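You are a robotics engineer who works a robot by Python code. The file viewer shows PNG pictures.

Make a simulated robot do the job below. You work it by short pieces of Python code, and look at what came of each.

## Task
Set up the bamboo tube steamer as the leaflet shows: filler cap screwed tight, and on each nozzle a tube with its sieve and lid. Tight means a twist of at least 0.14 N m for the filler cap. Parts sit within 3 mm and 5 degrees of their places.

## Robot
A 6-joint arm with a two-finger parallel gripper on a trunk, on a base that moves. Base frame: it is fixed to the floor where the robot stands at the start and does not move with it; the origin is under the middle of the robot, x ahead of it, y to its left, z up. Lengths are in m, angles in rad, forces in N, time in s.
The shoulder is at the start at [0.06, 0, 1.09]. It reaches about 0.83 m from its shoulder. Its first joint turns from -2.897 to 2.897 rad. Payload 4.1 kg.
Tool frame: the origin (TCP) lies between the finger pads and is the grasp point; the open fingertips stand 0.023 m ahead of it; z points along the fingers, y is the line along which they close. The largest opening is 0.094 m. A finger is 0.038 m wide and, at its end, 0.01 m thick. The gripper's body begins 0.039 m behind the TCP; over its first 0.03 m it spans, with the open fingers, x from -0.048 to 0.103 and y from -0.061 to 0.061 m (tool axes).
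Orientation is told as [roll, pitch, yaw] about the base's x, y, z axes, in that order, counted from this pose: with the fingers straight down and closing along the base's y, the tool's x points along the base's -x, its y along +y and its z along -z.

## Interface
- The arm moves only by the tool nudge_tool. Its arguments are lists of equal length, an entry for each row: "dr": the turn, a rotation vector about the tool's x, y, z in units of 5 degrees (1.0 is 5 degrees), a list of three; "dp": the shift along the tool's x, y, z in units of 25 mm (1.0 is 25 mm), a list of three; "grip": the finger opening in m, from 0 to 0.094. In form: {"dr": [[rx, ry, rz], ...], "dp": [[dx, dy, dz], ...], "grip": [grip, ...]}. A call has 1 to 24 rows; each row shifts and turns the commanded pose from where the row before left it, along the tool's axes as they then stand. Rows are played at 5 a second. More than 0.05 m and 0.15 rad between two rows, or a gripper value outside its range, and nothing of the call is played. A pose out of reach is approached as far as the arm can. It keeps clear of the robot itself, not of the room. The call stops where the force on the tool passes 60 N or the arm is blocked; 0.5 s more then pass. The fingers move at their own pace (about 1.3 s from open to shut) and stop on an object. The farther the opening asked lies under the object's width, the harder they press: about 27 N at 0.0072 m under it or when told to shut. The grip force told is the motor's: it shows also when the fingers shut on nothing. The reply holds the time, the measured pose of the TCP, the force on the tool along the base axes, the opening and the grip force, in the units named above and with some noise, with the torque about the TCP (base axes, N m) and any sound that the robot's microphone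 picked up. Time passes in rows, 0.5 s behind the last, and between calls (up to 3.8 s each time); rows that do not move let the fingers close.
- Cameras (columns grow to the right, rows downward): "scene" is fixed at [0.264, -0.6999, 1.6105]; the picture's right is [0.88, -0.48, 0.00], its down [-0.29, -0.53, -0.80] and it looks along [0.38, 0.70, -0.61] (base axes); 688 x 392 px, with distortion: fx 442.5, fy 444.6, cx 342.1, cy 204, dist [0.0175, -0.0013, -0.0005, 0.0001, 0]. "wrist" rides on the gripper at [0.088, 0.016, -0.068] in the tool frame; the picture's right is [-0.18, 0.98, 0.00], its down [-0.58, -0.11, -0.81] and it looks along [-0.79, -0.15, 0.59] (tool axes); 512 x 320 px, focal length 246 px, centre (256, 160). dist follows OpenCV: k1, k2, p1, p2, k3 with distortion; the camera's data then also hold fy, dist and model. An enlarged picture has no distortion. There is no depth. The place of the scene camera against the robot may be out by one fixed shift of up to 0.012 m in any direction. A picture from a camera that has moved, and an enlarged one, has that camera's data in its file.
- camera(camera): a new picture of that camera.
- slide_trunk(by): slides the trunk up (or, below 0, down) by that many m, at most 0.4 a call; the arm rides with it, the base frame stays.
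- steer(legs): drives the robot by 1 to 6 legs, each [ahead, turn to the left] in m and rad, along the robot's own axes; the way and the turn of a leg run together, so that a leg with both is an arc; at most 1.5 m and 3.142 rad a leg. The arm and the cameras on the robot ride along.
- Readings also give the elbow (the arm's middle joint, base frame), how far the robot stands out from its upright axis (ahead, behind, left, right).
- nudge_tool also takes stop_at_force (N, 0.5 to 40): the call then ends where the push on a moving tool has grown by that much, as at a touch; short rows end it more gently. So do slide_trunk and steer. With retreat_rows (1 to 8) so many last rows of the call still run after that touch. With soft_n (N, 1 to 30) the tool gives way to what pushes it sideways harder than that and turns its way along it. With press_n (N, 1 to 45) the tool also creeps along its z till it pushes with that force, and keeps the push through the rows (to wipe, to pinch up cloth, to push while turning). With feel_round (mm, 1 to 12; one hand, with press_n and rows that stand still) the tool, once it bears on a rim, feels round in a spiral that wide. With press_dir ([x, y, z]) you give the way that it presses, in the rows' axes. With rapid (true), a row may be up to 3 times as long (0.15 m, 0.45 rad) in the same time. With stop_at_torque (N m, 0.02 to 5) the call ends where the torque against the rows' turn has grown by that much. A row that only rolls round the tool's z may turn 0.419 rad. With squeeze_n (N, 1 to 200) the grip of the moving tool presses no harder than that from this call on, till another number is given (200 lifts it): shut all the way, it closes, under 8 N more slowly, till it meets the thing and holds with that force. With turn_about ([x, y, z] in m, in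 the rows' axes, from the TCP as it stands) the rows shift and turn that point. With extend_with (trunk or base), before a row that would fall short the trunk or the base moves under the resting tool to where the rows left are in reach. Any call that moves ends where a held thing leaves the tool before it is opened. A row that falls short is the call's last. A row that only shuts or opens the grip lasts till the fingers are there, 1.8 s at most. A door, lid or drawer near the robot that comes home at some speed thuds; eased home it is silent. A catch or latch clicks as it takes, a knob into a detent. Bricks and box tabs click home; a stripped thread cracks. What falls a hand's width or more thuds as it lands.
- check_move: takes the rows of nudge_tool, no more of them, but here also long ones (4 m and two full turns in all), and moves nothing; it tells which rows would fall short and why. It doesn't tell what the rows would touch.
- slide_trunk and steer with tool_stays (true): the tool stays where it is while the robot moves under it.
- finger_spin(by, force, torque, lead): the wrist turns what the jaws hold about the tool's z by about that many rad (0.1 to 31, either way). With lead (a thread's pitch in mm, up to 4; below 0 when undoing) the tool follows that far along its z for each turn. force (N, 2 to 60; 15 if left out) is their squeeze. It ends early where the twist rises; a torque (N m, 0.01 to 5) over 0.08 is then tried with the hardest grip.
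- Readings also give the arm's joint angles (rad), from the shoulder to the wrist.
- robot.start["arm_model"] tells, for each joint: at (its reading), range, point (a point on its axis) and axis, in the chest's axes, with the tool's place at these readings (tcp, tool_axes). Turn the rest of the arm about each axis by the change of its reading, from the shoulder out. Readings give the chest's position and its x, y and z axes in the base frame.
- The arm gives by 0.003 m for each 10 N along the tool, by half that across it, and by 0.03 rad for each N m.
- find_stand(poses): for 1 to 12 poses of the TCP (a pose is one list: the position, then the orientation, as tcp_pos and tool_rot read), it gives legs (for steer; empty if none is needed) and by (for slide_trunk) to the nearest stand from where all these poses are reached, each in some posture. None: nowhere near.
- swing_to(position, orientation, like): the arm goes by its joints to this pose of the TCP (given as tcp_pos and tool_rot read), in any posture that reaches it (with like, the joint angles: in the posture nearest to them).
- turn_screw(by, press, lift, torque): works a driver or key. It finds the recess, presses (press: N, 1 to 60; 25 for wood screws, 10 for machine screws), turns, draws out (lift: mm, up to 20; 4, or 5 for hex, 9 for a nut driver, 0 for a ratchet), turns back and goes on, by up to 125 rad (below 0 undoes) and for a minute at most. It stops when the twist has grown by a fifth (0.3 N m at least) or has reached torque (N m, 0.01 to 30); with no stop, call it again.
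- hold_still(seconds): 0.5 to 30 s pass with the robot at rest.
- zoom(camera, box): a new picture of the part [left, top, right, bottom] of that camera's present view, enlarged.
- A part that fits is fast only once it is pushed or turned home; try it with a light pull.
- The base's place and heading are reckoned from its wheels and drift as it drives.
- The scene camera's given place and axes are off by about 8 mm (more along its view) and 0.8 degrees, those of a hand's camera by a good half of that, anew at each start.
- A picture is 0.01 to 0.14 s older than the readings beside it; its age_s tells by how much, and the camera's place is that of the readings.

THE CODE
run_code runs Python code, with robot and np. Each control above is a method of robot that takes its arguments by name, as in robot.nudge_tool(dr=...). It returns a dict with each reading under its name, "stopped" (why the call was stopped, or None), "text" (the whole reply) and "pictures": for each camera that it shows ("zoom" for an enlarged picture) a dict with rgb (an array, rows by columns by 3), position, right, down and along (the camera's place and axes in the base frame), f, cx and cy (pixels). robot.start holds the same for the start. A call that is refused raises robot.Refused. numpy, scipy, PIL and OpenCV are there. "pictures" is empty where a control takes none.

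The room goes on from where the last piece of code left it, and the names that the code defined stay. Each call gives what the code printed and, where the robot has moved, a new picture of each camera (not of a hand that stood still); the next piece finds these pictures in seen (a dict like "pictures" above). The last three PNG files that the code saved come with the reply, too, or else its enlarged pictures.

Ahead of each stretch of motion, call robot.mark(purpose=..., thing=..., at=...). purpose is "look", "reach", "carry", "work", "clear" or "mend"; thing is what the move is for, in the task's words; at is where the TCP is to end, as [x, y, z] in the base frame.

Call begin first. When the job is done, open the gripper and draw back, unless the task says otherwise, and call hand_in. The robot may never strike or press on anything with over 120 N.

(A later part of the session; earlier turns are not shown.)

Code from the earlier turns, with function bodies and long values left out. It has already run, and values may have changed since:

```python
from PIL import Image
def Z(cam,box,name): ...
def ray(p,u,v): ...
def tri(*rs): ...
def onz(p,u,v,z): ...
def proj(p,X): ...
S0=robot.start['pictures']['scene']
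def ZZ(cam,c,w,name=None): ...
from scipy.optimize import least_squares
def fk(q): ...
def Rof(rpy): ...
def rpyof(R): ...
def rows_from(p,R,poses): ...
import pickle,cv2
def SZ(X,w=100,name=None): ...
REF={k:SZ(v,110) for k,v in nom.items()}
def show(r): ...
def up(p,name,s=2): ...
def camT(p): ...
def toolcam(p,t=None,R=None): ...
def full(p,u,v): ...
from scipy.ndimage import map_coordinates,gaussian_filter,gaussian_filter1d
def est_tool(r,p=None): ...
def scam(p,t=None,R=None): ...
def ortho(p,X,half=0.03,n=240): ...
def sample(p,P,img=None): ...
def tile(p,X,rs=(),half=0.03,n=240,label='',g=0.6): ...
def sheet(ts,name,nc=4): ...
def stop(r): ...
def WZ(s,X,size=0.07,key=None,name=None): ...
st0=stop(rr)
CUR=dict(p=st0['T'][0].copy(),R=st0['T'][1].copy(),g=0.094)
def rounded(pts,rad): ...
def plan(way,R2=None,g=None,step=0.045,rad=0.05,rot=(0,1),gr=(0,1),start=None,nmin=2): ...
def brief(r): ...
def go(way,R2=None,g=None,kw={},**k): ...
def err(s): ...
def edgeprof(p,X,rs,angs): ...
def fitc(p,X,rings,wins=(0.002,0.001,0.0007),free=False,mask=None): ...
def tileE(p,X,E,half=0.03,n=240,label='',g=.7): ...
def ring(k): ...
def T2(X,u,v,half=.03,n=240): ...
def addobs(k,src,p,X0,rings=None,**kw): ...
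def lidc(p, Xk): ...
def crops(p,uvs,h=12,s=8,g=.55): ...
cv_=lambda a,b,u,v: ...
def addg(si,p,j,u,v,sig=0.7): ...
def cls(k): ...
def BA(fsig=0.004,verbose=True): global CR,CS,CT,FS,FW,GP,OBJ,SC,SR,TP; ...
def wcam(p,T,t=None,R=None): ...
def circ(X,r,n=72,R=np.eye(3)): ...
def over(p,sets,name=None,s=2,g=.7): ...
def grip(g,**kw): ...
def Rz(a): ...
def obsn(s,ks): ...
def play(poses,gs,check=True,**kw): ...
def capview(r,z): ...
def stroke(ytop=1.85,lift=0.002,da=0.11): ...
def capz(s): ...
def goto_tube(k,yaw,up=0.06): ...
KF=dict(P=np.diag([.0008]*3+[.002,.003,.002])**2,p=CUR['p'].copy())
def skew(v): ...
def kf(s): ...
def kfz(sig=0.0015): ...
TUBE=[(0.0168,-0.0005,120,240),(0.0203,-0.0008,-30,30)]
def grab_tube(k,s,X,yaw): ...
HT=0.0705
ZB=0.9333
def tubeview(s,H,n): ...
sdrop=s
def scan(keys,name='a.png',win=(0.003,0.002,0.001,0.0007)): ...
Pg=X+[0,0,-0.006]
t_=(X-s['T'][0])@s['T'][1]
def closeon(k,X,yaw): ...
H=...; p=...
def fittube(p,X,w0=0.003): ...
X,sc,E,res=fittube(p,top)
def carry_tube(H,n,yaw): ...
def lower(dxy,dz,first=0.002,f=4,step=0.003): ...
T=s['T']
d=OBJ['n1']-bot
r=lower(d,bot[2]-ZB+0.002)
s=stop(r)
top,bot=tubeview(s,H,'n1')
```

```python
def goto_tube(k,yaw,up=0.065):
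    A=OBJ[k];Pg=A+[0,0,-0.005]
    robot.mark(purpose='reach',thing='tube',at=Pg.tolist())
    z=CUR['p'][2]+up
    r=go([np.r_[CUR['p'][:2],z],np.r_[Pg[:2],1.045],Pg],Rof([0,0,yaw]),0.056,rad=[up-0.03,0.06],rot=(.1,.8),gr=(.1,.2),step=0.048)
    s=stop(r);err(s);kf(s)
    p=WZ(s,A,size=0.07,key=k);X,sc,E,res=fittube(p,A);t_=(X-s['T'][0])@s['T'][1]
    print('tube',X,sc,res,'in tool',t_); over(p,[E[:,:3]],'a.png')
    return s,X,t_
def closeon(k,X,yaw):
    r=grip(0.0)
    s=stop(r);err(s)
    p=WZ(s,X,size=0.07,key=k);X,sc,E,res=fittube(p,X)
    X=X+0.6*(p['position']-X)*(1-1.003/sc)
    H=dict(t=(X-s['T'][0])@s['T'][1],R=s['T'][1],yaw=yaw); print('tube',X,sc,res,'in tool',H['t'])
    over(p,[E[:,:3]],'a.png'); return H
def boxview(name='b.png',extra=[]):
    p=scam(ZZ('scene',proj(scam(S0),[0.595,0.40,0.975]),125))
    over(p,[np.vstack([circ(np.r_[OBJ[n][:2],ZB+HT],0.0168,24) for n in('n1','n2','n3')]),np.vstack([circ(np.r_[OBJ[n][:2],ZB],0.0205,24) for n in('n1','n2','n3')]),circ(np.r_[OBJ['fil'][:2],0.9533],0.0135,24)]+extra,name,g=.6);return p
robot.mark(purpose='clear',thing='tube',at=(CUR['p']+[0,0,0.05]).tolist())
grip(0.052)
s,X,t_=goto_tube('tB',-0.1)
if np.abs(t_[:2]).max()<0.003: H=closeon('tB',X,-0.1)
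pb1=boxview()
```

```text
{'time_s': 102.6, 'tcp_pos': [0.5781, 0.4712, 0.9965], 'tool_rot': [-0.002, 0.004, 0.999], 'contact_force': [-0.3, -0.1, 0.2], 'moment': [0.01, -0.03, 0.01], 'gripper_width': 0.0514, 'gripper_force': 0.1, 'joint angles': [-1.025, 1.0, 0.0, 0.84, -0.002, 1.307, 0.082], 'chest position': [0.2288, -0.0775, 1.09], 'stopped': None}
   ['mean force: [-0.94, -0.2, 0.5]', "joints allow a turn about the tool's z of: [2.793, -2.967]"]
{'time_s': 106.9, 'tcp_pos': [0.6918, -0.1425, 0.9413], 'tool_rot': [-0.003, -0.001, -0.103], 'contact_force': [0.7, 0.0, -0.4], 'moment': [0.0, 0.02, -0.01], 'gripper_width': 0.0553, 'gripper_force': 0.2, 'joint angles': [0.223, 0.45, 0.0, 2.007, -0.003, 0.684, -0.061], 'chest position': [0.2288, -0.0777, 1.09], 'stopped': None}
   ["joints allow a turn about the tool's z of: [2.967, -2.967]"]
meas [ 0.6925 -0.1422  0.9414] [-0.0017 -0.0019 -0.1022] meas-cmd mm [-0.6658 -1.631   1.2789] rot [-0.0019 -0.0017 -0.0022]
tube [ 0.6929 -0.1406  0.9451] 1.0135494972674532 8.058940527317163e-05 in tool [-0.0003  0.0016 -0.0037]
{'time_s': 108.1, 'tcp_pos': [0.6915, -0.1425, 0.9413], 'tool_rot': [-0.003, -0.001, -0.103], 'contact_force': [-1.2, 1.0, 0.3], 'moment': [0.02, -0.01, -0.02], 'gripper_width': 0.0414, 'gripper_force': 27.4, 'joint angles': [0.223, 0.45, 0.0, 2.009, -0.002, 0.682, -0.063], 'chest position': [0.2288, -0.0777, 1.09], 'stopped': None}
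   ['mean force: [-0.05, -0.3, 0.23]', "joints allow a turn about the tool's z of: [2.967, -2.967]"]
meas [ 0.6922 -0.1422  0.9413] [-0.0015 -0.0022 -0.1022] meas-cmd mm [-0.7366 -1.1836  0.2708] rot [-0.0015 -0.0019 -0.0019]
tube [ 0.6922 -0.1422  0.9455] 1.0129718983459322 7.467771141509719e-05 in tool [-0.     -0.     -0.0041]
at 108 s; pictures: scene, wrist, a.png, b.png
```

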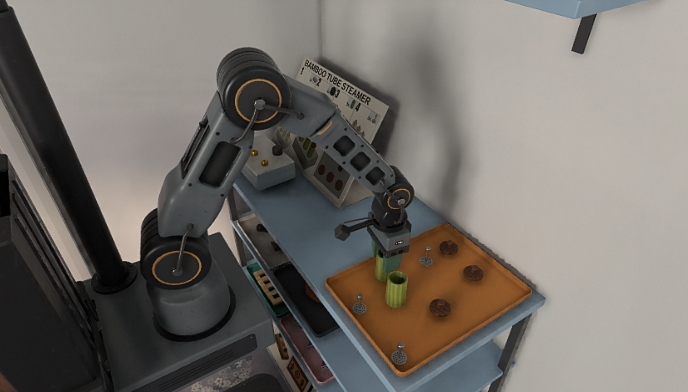

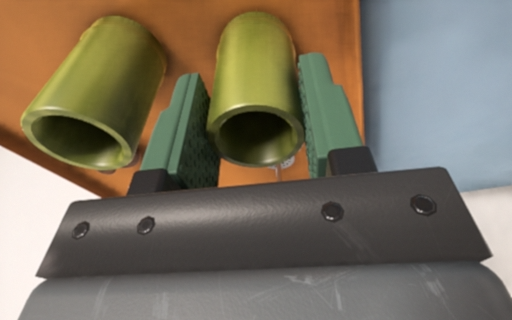

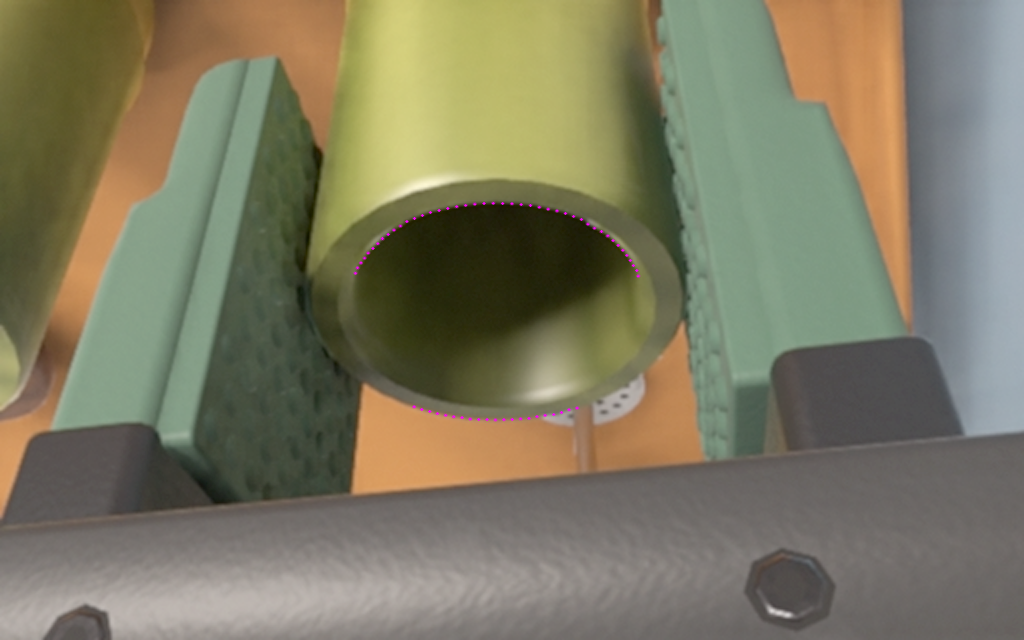

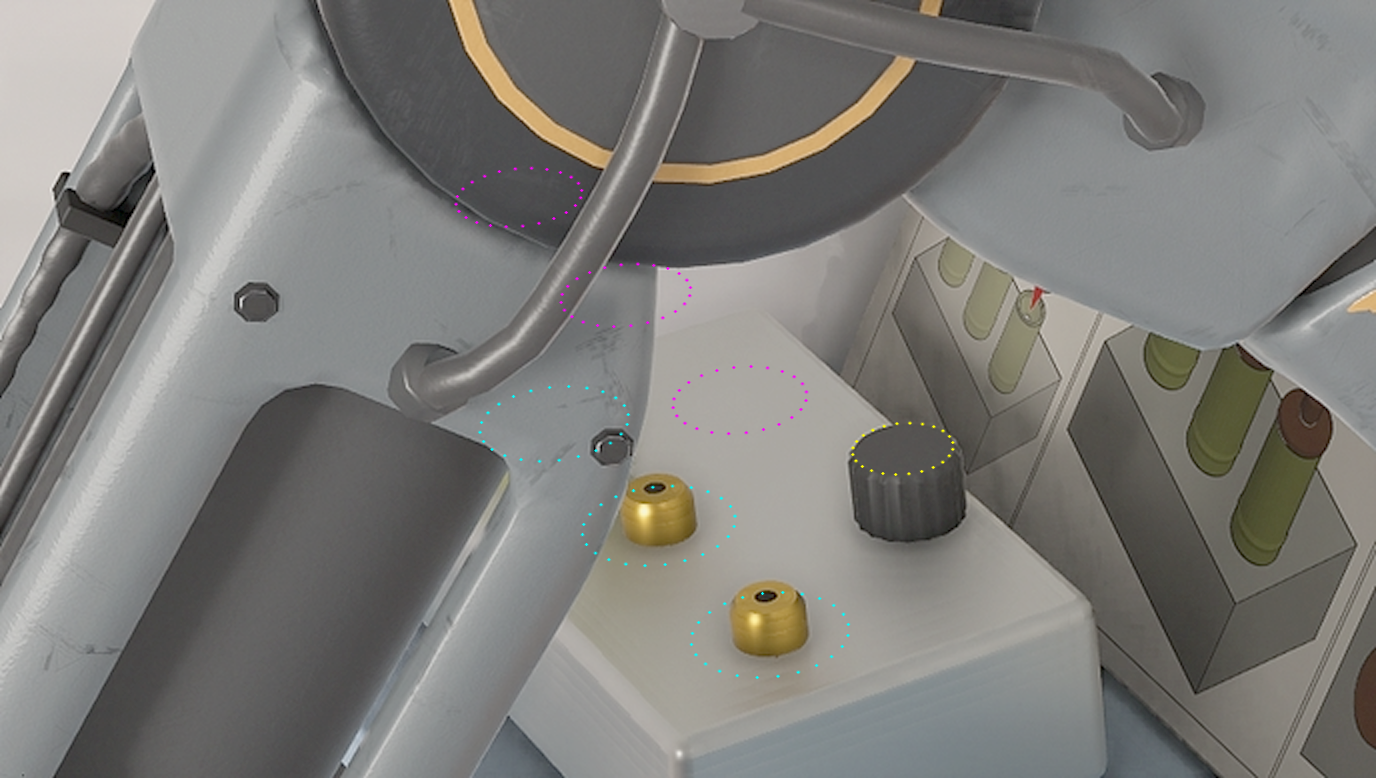

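```python
def lift_tube(H,n):
    robot.mark(purpose='carry',thing='tube',at=[float(OBJ[n][0]),float(OBJ[n][1]),0.999])
    r=go([CUR['p']+[0,0,0.018]],step=0.009)
    s=stop(r);top=s['T'][0]+s['T'][1]@H['t']
    p=WZ(s,top,size=0.07);X,sc,E,res=fittube(p,top);print('after lift',(X-top)*1000,sc)
    return np.linalg.norm(X-top)<0.0007 and not r['stopped']
if lift_tube(H,'n2'): s=carry_tube(H,'n2',1.1)
```

```text
{'time_s': 109.2, 'tcp_pos': [0.6926, -0.1407, 0.9573], 'tool_rot': [-0.003, -0.001, -0.103], 'contact_force': [-0.3, -0.2, -0.4], 'moment': [-0.04, -0.02, -0.02], 'gripper_width': 0.0414, 'gripper_force': 26.6, 'joint angles': [0.222, 0.414, 0.0, 2.0, -0.002, 0.726, -0.061], 'chest position': [0.2288, -0.0777, 1.09], 'stopped': None}
   ["joints allow a turn about the tool's z of: [2.967, -2.967]"]
after lift [0.0232 0.1042 0.    ] 1.0070592784754235
{'time_s': 113.5, 'tcp_pos': [0.5835, 0.4052, 1.0157], 'tool_rot': [-0.001, 0.005, 1.099], 'contact_force': [0.0, -0.4, 0.0], 'moment': [0.02, 0.01, 0.0], 'gripper_width': 0.0414, 'gripper_force': 27.2, 'joint angles': [-0.96, 0.752, 0.0, 1.23, -0.002, 1.162, -0.079], 'chest position': [0.2288, -0.0776, 1.09], 'stopped': None}
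   ["joints allow a turn about the tool's z of: [2.967, -2.793]"]
meas [0.5851 0.4048 1.016 ] [-0.0014  0.0039  1.097 ] meas-cmd mm [ 1.6795  0.6516 -0.7583] rot [-0.0054  0.0028 -0.0008]
slip mm [ 0.0315 -0.083   0.    ] 1.001425686248436
bottom - nozzle mm [1.4928 0.2938 4.2428] axis [0.0028 0.0054 1.    ]
at 113 s; pictures: scene, wrist, b.png, a.png
```

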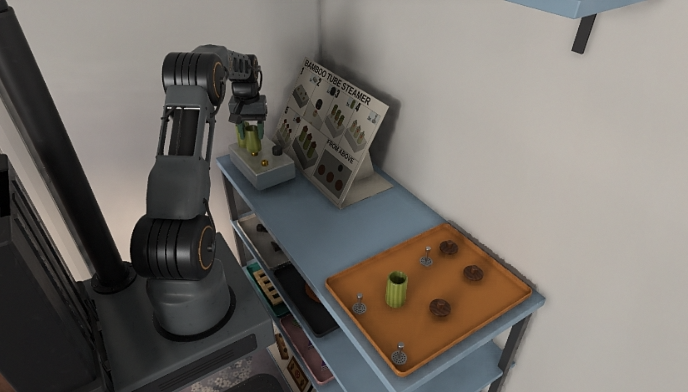

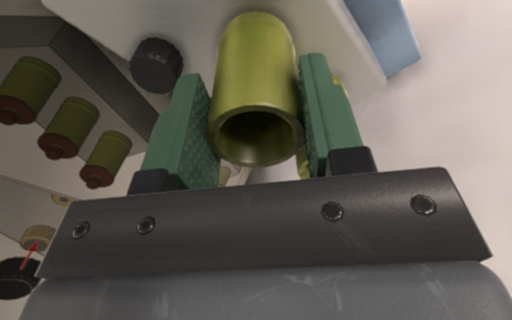

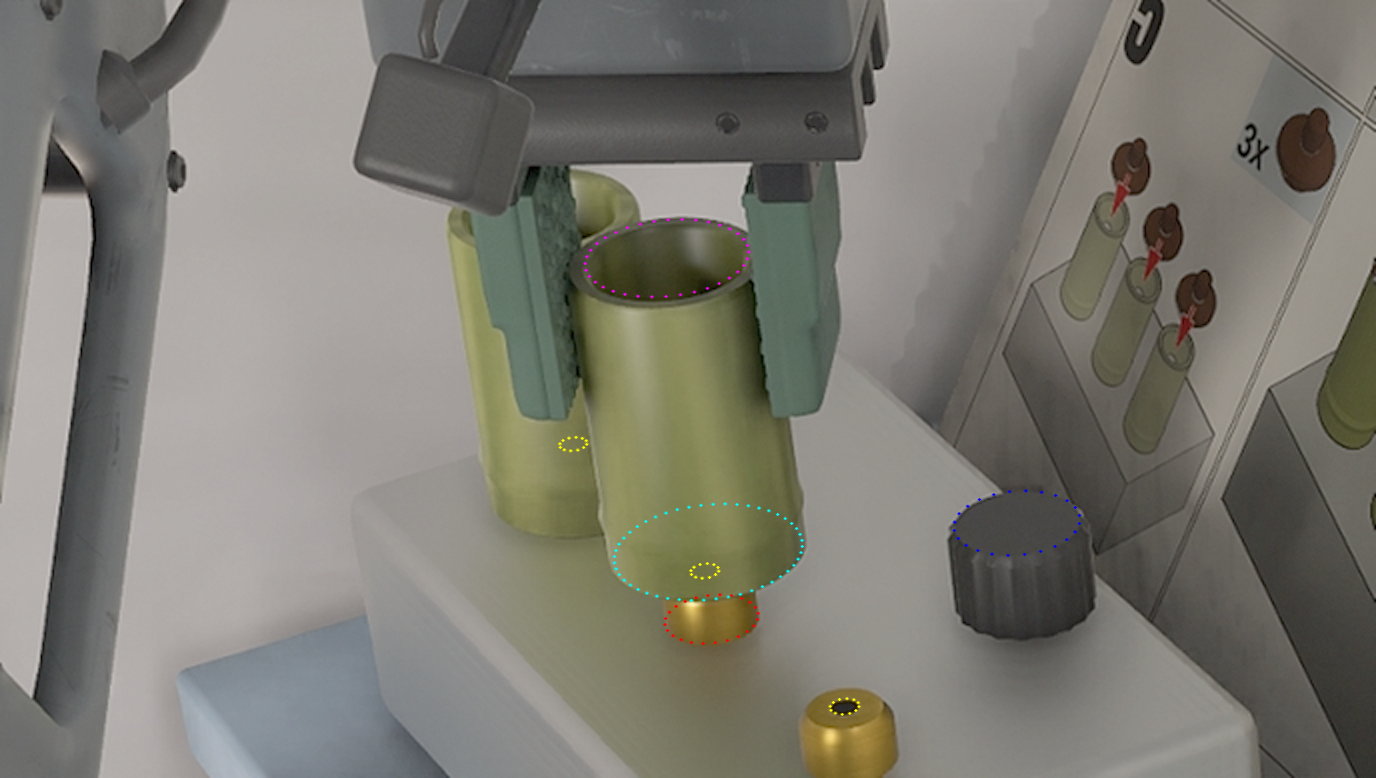

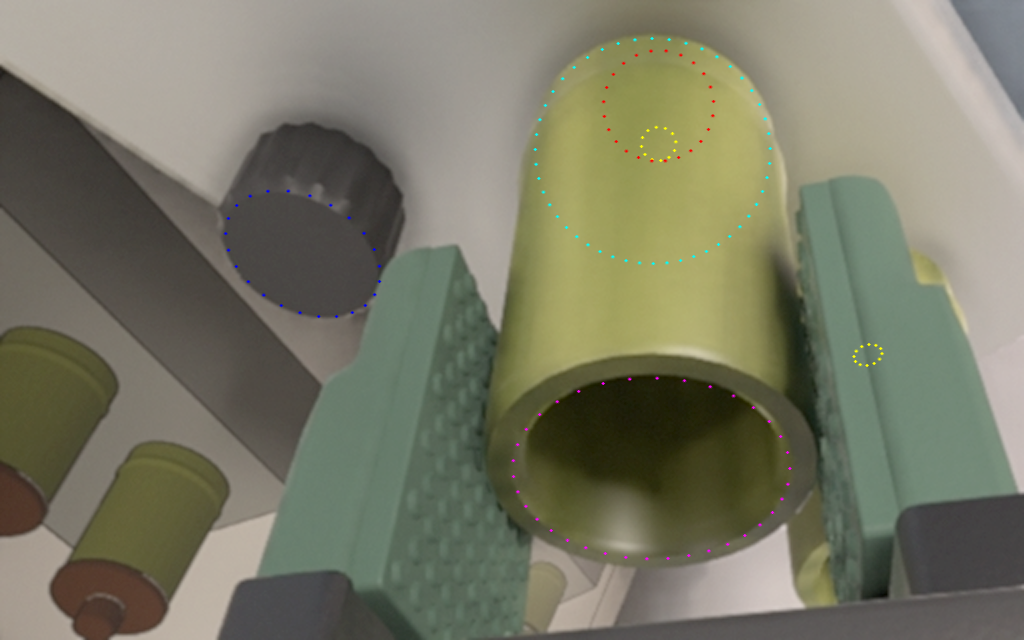

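```python
T=s['T'];bot=T[0]+T[1]@H['t']-T[1]@H['R'].T@[0,0,HT]
r=lower([-0.0011,-0.0003],bot[2]-ZB+0.002)
s=stop(r);top,bot=tubeview(s,H,'n2')
```

```text
{'time_s': 115.3, 'tcp_pos': [0.5828, 0.4053, 0.9975], 'tool_rot': [-0.001, 0.003, 1.097], 'contact_force': [0.4, -0.3, 2.1], 'moment': [0.02, 0.0, -0.05], 'gripper_width': 0.0414, 'gripper_force': 27.3, 'joint angles': [-0.962, 0.771, 0.0, 1.248, -0.003, 1.126, -0.077], 'chest position': [0.2287, -0.0778, 1.0901], 'stopped': None}
   ["joints allow a turn about the tool's z of: [2.967, -2.793]"]
bottom - nozzle mm [ -0.0203   0.4566 -13.3945] axis [0.0023 0.0037 1.    ]
at 115 s; pictures: scene, wrist, b.png, a.png
```

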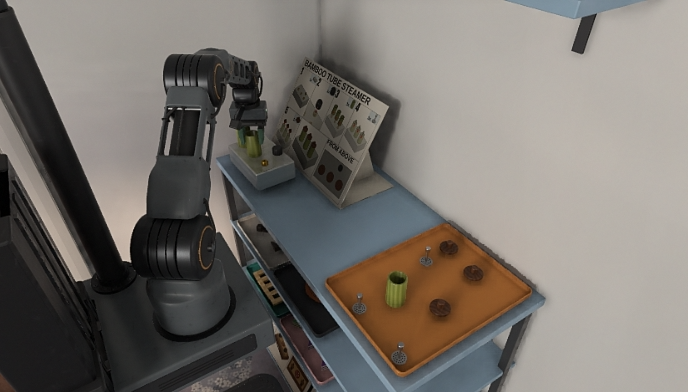

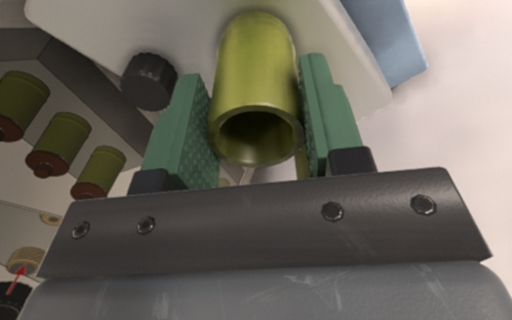

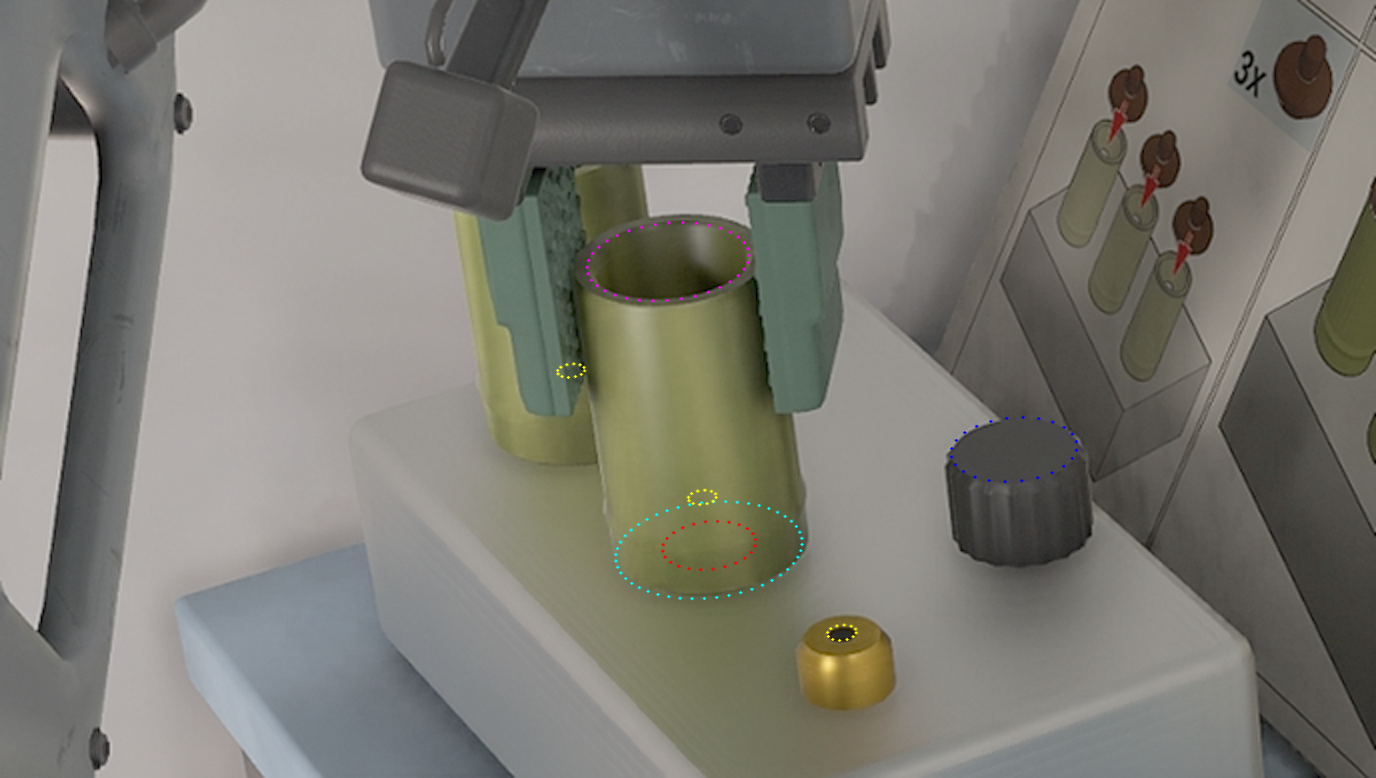

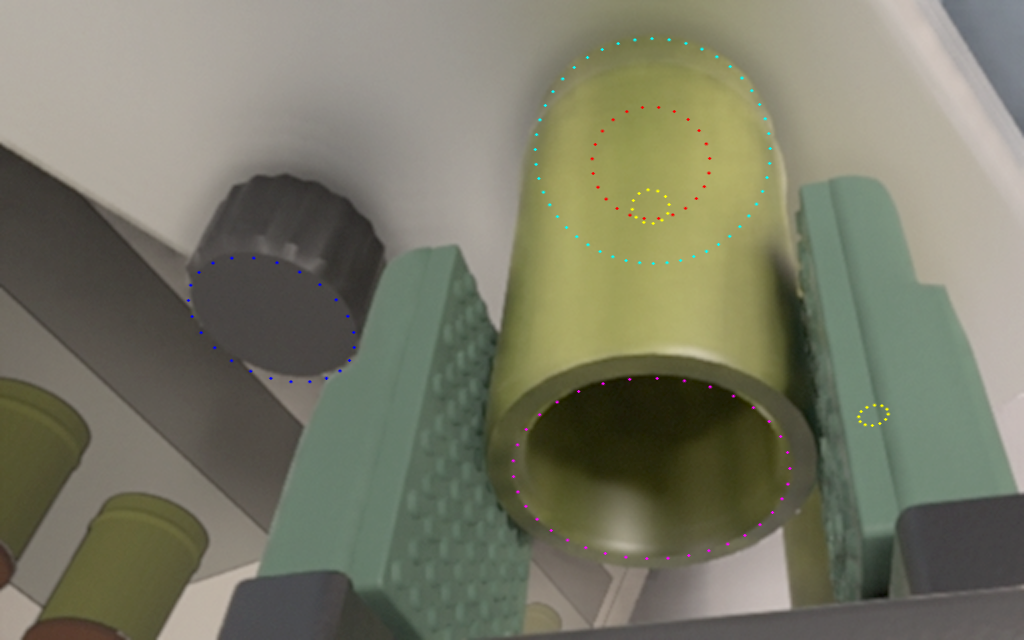

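```python
robot.mark(purpose='clear',thing='tube',at=(CUR['p']+[0,0,0.05]).tolist())
grip(0.052)
s,X,t_=goto_tube('tC',-0.2)
if np.abs(t_[:2]).max()<0.003:
    H=closeon('tC',X,-0.2)
    if lift_tube(H,'n3'): s=carry_tube(H,'n3',1.1)
```

```text
{'time_s': 116.1, 'tcp_pos': [0.5831, 0.405, 0.9975], 'tool_rot': [-0.001, 0.004, 1.098], 'contact_force': [0.2, -0.1, -0.4], 'moment': [-0.03, 0.02, -0.05], 'gripper_width': 0.0522, 'gripper_force': 0.1, 'joint angles': [-0.962, 0.771, 0.0, 1.251, -0.002, 1.122, -0.077], 'chest position': [0.2288, -0.0776, 1.09], 'stopped': None}
   ['mean force: [0.17, -0.47, 1.68]', "joints allow a turn about the tool's z of: [2.967, -2.793]"]
{'time_s': 120.4, 'tcp_pos': [0.6713, -0.2147, 0.9401], 'tool_rot': [-0.001, 0.001, -0.198], 'contact_force': [0.7, -0.2, -0.1], 'moment': [0.0, -0.01, 0.01], 'gripper_width': 0.056, 'gripper_force': 0.1, 'joint angles': [0.408, 0.452, 0.0, 2.007, -0.003, 0.684, -0.15], 'chest position': [0.2287, -0.0778, 1.09], 'stopped': None}
   ["joints allow a turn about the tool's z of: [3.142, -2.793]"]
meas [ 0.6731 -0.2149  0.9401] [-0.0008  0.0012 -0.1971] meas-cmd mm [-0.7876 -0.5725  0.0521] rot [-0.0006  0.0013  0.0029]
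tube [ 0.6733 -0.214   0.9451] 1.0024008888230613 6.338415317103802e-05 in tool [ 0.      0.0009 -0.0049]
{'time_s': 121.6, 'tcp_pos': [0.6716, -0.2144, 0.9401], 'tool_rot': [-0.001, 0.001, -0.198], 'contact_force': [-0.4, -0.5, 0.0], 'moment': [0.03, 0.02, 0.0], 'gripper_width': 0.041, 'gripper_force': 27.0, 'joint angles': [0.407, 0.452, 0.0, 2.007, -0.003, 0.684, -0.15], 'chest position': [0.2288, -0.0777, 1.09], 'stopped': None}
   ['mean force: [0.05, -0.04, 0.05]', "joints allow a turn about the tool's z of: [3.142, -2.793]"]
meas [ 0.6734 -0.2146  0.9401] [-0.0008  0.001  -0.1972] meas-cmd mm [-0.316  -0.1715 -0.0072] rot [-0.0006  0.001   0.0029]
tube [ 0.6731 -0.2146  0.945 ] 1.0011737713968842 5.0981545584929955e-05 in tool [ 0.0003  0.     -0.0049]
{'time_s': 122.8, 'tcp_pos': [0.672, -0.2139, 0.9583], 'tool_rot': [-0.001, 0.003, -0.198], 'contact_force': [-0.1, 0.3, -1.0], 'moment': [0.02, -0.03, 0.03], 'gripper_width': 0.041, 'gripper_force': 26.6, 'joint angles': [0.407, 0.414, 0.0, 2.0, -0.003, 0.731, -0.15], 'chest position': [0.2289, -0.0778, 1.09], 'stopped': None}
   ["joints allow a turn about the tool's z of: [3.142, -2.793]"]
after lift [0.0254 0.0489 0.    ] 1.0020218926571673
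{'time_s': 127.3, 'tcp_pos': [0.5908, 0.3398, 1.0147], 'tool_rot': [0.001, 0.003, 1.103], 'contact_force': [-0.8, -0.3, -0.5], 'moment': [-0.01, 0.03, 0.01], 'gripper_width': 0.041, 'gripper_force': 26.9, 'joint angles': [-0.881, 0.59, 0.0, 1.51, 0.0, 1.045, -0.164], 'chest position': [0.2289, -0.0775, 1.09], 'stopped': None}
   ["joints allow a turn about the tool's z of: [3.142, -2.793]"]
meas [0.5915 0.3394 1.0146] [0.0016 0.0023 1.1022] meas-cmd mm [ 0.7648  0.7746 -1.4185] rot [-0.0001  0.0028 -0.0006]
slip mm [ 0.0662 -0.      0.    ] 1.005082950581868
bottom - nozzle mm [0.5818 0.7704 3.5822] axis [0.0028 0.0001 1.    ]
at 127 s; pictures: scene, wrist, b.png, a.png
```

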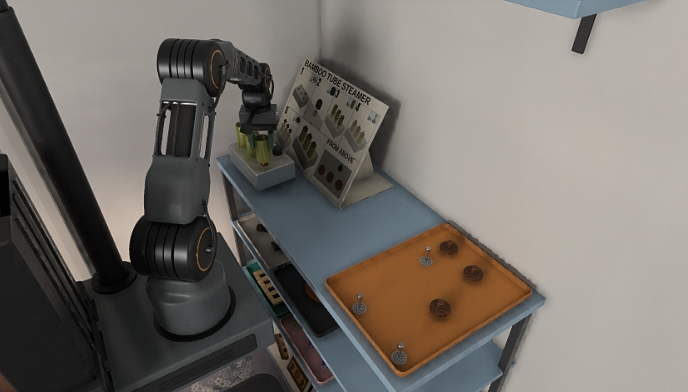

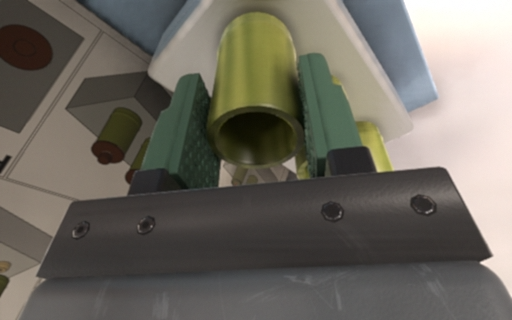

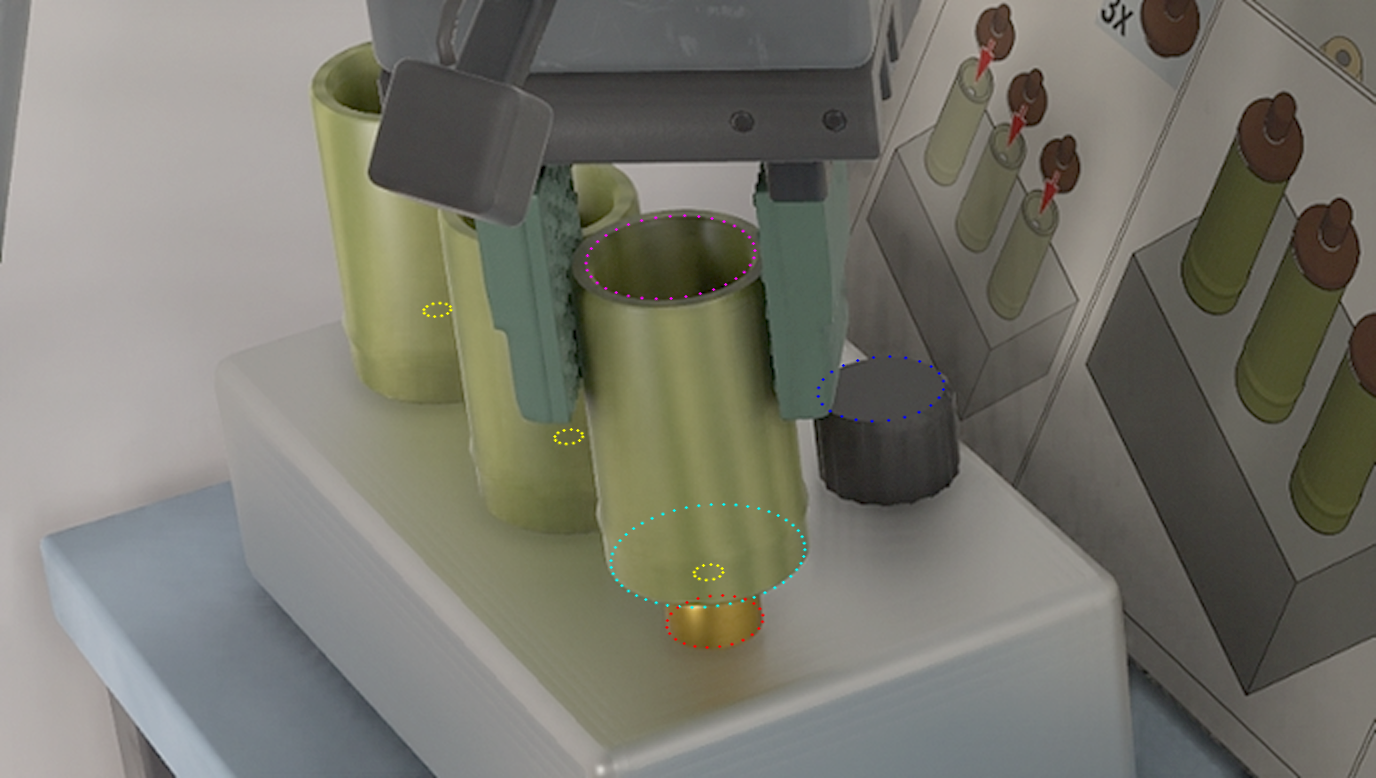

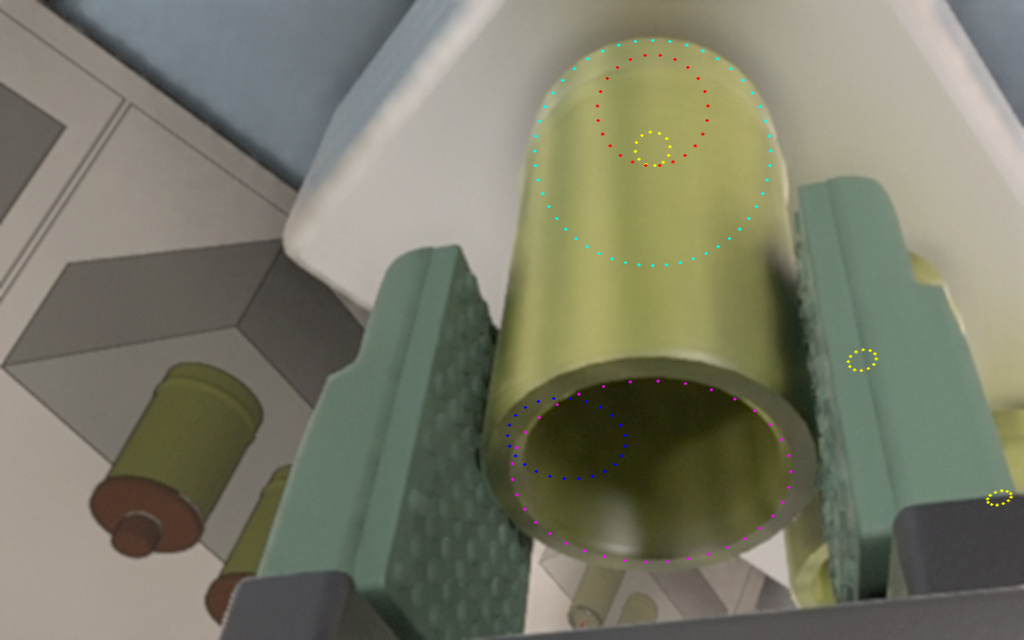

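```python
T=s['T'];bot=T[0]+T[1]@H['t']-T[1]@H['R'].T@[0,0,HT]
r=lower([-0.0003,-0.0007],bot[2]-ZB+0.0025)
s=stop(r);top,bot=tubeview(s,H,'n3')
def sieve_sets(D,R=np.eye(3),h=0.0435,hk=0.012,rk=0.0058):
    z=R[:,2];return [circ(D,0.01512,48,R),circ(D+z*(h-0.0005),rk,24,R),circ(D+z*(h-hk),rk,24,R),circ(D-z*0.0022,0.01512,48,R)]
pw=wcam(sdrop['z']['tA'],sdrop['T']);D,sc,E,res=fitc(pw,OBJ['s1'],[(0.01512,0,35,100),(0.01512,0,-100,-35)]);print(D-OBJ['s1'])
a=over(pw,sieve_sets(D),s=4)[:680,:640];b=over(scam(REF['s1']),sieve_sets(OBJ['s1']),s=4)[420:1100,1056:1696]
Image.fromarray(np.hstack([a,b])).save('a.png')
```

```text
{'time_s': 129.2, 'tcp_pos': [0.5895, 0.3387, 0.9983], 'tool_rot': [0.0, 0.001, 1.103], 'contact_force': [-0.8, 0.1, 2.9], 'moment': [0.02, 0.04, 0.0], 'gripper_width': 0.041, 'gripper_force': 26.8, 'joint angles': [-0.88, 0.611, 0.0, 1.529, 0.0, 1.005, -0.166], 'chest position': [0.2285, -0.0777, 1.0901], 'stopped': None}
   ["joints allow a turn about the tool's z of: [3.142, -2.793]"]
bottom - nozzle mm [  0.0697  -0.1807 -11.8038] axis [ 0.0018 -0.0008  1.    ]
[-0.0001  0.0003  0.    ]
at 129 s; pictures: scene, wrist, b.png, a.png
```

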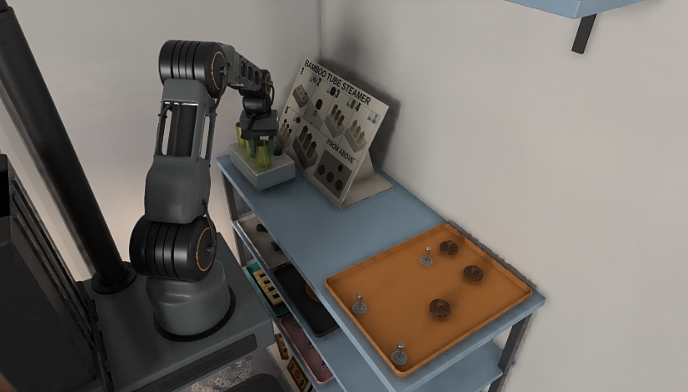

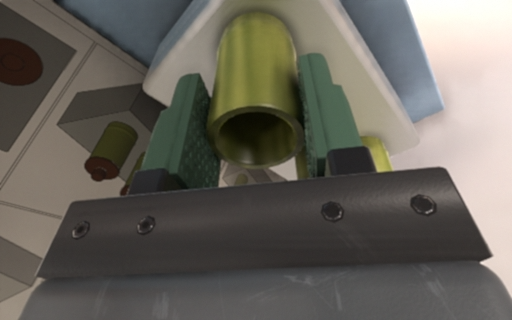

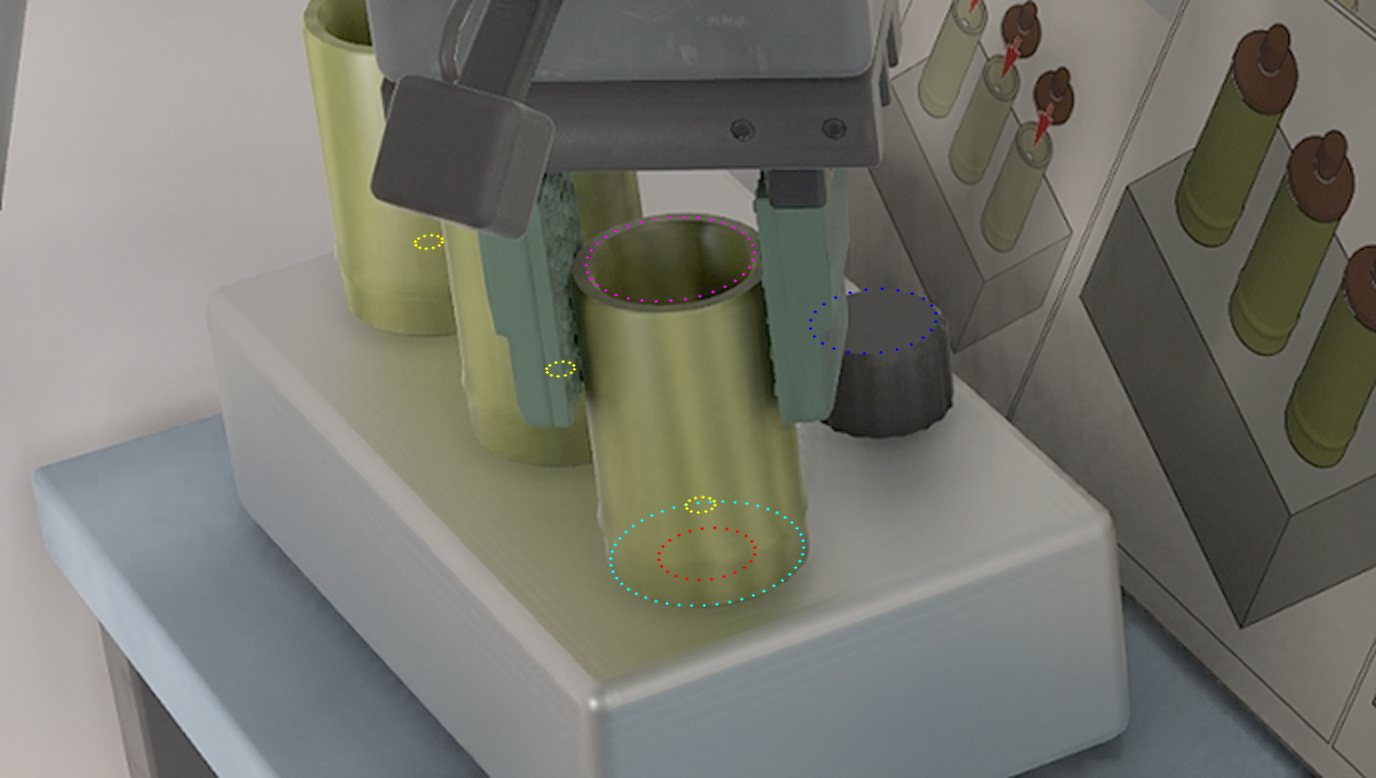

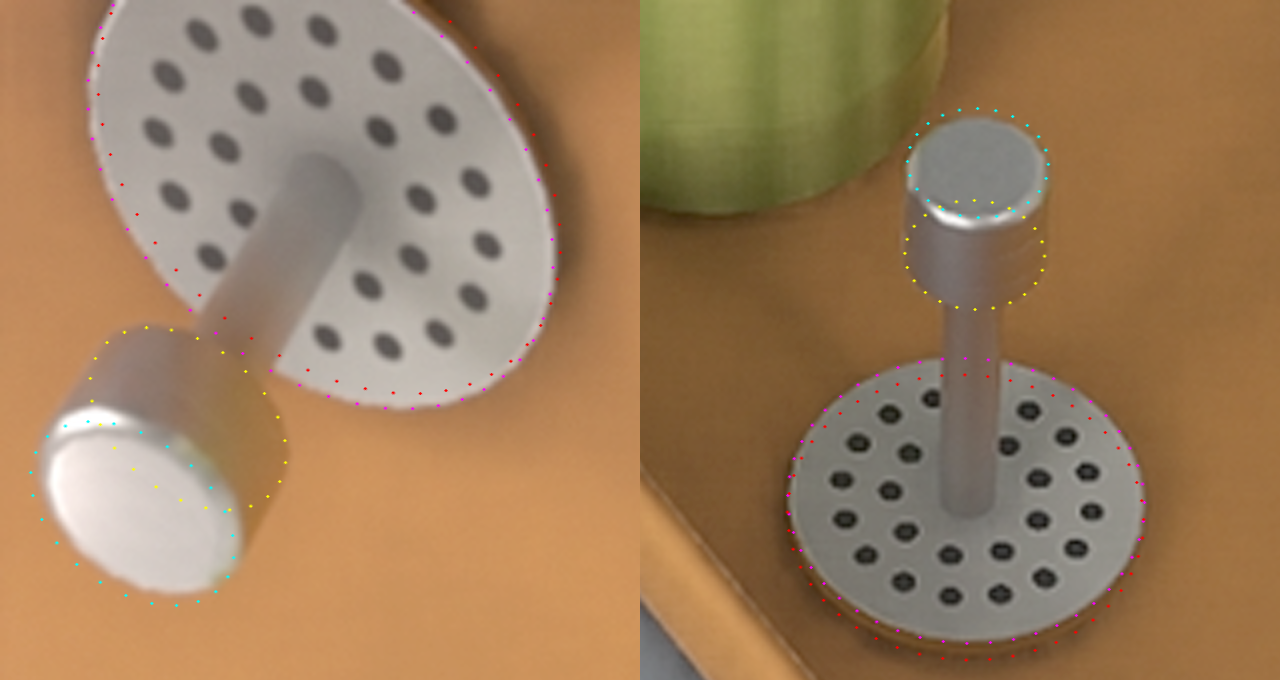

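```python
RS=0.01512
def fitdisc(p,D,w0=0.003,a=(100,260)):
    # near side of the disc: use the hole ring, which lies in the disc's top face
    D=np.array(D,float);n=400;half=0.02
    for it in range(2):
        im=ortho(p,D,half,n).astype(np.float32).mean(2);valid=cv2.erode((im>1).astype(np.uint8),np.ones((25,25)))>0
        L=np.log(im+10);G=gaussian_filter(L,14)-gaussian_filter(L,4.5)
        from scipy.ndimage import maximum_filter
        ii,jj=np.nonzero((G==maximum_filter(G,25))&(G>0.18)&valid);pts=[]
        for i,j in zip(ii,jj):
            if not(20<i<n-20 and 20<j<n-20): continue
            a_=np.linspace(0,2*np.pi,16,endpoint=False);rg=L[(i+17*np.sin(a_)).astype(int),(j+17*np.cos(a_)).astype(int)]
            if rg.min()-L[i,j]<0.25: continue
            W=np.clip((rg.min()+L[i,j])/2-L[i-15:i+16,j-15:j+16],0,0.1);yy,xx=np.mgrid[-15:16,-15:16];W*=xx**2+yy**2<225
            pts.append([D[0]-(i+(W*yy).sum()/W.sum()-(n-1)/2)*2*half/n,D[1]-(j+(W*xx).sum()/W.sum()-(n-1)/2)*2*half/n,D[2]])
        pts=np.array(pts);g=np.arange(-w0,w0+1e-9,0.0002);best=None
        for dx in g:
            for dy in g:
                rr_=np.hypot(pts[:,0]-D[0]-dx,pts[:,1]-D[1]-dy);e=np.minimum(abs(rr_-RH[0]),abs(rr_-RH[1]));c=np.minimum(e,0.0008).sum()
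                if best is None or c<best[0]: best=(c,dx,dy,rr_,e)
        _,dx,dy,rr_,e=best;pts=pts[e<0.0008];r0=np.where(rr_[e<0.0008]>np.mean(RH),RH[0],RH[1])
        o=least_squares(lambda v:np.hypot(pts[:,0]-v[0],pts[:,1]-v[1])-r0*v[2],[D[0]+dx,D[1]+dy,1],x_scale=[1e-3,1e-3,.05],loss='soft_l1',f_scale=5e-5);D[:2]=o.x[:2];w0=0.0006
    return D,o.x[2],pts,float(np.abs(o.fun).mean())
RH=[0.0109,0.0068]
for p_ in (pw,scam(REF['s1']),wcam(st0['z']['s1'],TP[0])):
    D,sc,pts_,res=fitdisc(p_,OBJ['s1']);print(D,sc,res,np.sort(np.linalg.norm(pts_-D,axis=1)*1000).round(2))
def goto_part(k,thing,ztcp,yaw,g,up,zc=None):
    A=OBJ[k];Pg=np.r_[A[:2],ztcp]
    robot.mark(purpose='reach',thing=thing,at=Pg.tolist())
    z=CUR['p'][2]+up
    r=go([np.r_[CUR['p'][:2],z],np.r_[Pg[:2],zc or 1.03],Pg],Rof([0,0,yaw]),g,rad=[max(up-0.035,0.015),0.06],rot=(.1,.8),gr=(.25,.6),step=0.048)
    s=stop(r);err(s);kf(s);return s
robot.mark(purpose='clear',thing='tube',at=(CUR['p']+[0,0,0.05]).tolist())
grip(0.052)
s=goto_part('s1','sieve',0.935,-0.2,0.026,0.065)
p=WZ(s,OBJ['s1']+[0,0,0.012],size=0.075,key='s1');D,sc,pts_,res=fitdisc(p,OBJ['s1']);print(D,sc,res,len(pts_),(D-s['T'][0])@s['T'][1])
over(p,[pts_]+sieve_sets(D,h=0.0425,hk=0.011),'a.png');pb3=boxview()
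```

```text
[ 0.5938 -0.1972  0.877 ] 0.9782006475138264 8.504914303646888e-05 [ 6.41  6.43  6.47  6.48  6.49  6.5   6.51  6.53 10.64 10.64 10.66 10.66 10.67 10.67 10.67 10.7  10.7  10.71 10.72 10.74 10.74 10.75]
[ 0.5941 -0.1973  0.877 ] 0.9781731376693368 7.71323292411627e-05 [ 6.45  6.47  6.48  6.48  6.49  6.51  6.51  6.53 10.64 10.64 10.65 10.66 10.66 10.66 10.67 10.69 10.69 10.7  10.7  10.72 10.72 10.73 10.75]
[ 0.5942 -0.1977  0.877 ] 0.9778191661921686 8.073019706518536e-05 [ 6.46  6.46  6.47  6.49  6.49  6.5   6.5   6.51 10.64 10.65 10.65 10.65 10.66 10.66 10.67 10.69 10.7  10.71 10.71 10.73 10.74 10.75]
{'time_s': 129.9, 'tcp_pos': [0.5911, 0.3382, 0.9977], 'tool_rot': [0.002, 0.004, 1.101], 'contact_force': [1.0, 0.5, -0.6], 'moment': [0.03, 0.02, 0.0], 'gripper_width': 0.0518, 'gripper_force': 0.1, 'joint angles': [-0.88, 0.611, 0.0, 1.531, 0.002, 1.004, -0.166], 'chest position': [0.2288, -0.0776, 1.09], 'stopped': None}
   ['mean force: [-0.42, 0.06, 0.69]', "joints allow a turn about the tool's z of: [3.142, -2.793]"]
{'time_s': 133.7, 'tcp_pos': [0.5932, -0.1954, 0.9354], 'tool_rot': [-0.002, 0.001, -0.201], 'contact_force': [-0.2, 0.5, -0.4], 'moment': [0.01, -0.04, 0.01], 'gripper_width': 0.0256, 'gripper_force': 0.0, 'joint angles': [0.438, 0.281, 0.0, 2.309, -0.002, 0.552, -0.18], 'chest position': [0.2288, -0.0777, 1.09], 'stopped': None}
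   ["joints allow a turn about the tool's z of: [3.142, -2.793]"]
meas [ 0.5944 -0.1964  0.9359] [-0.0009  0.0003 -0.2008] meas-cmd mm [0.5547 1.1274 0.9116] rot [-0.0008  0.0005 -0.0008]
[ 0.5943 -0.1976  0.877 ] 0.981917426751872 7.649143686385549e-05 22 [-0.0001 -0.0011  0.0589]
at 134 s; pictures: scene, wrist, a.png, b.png
```

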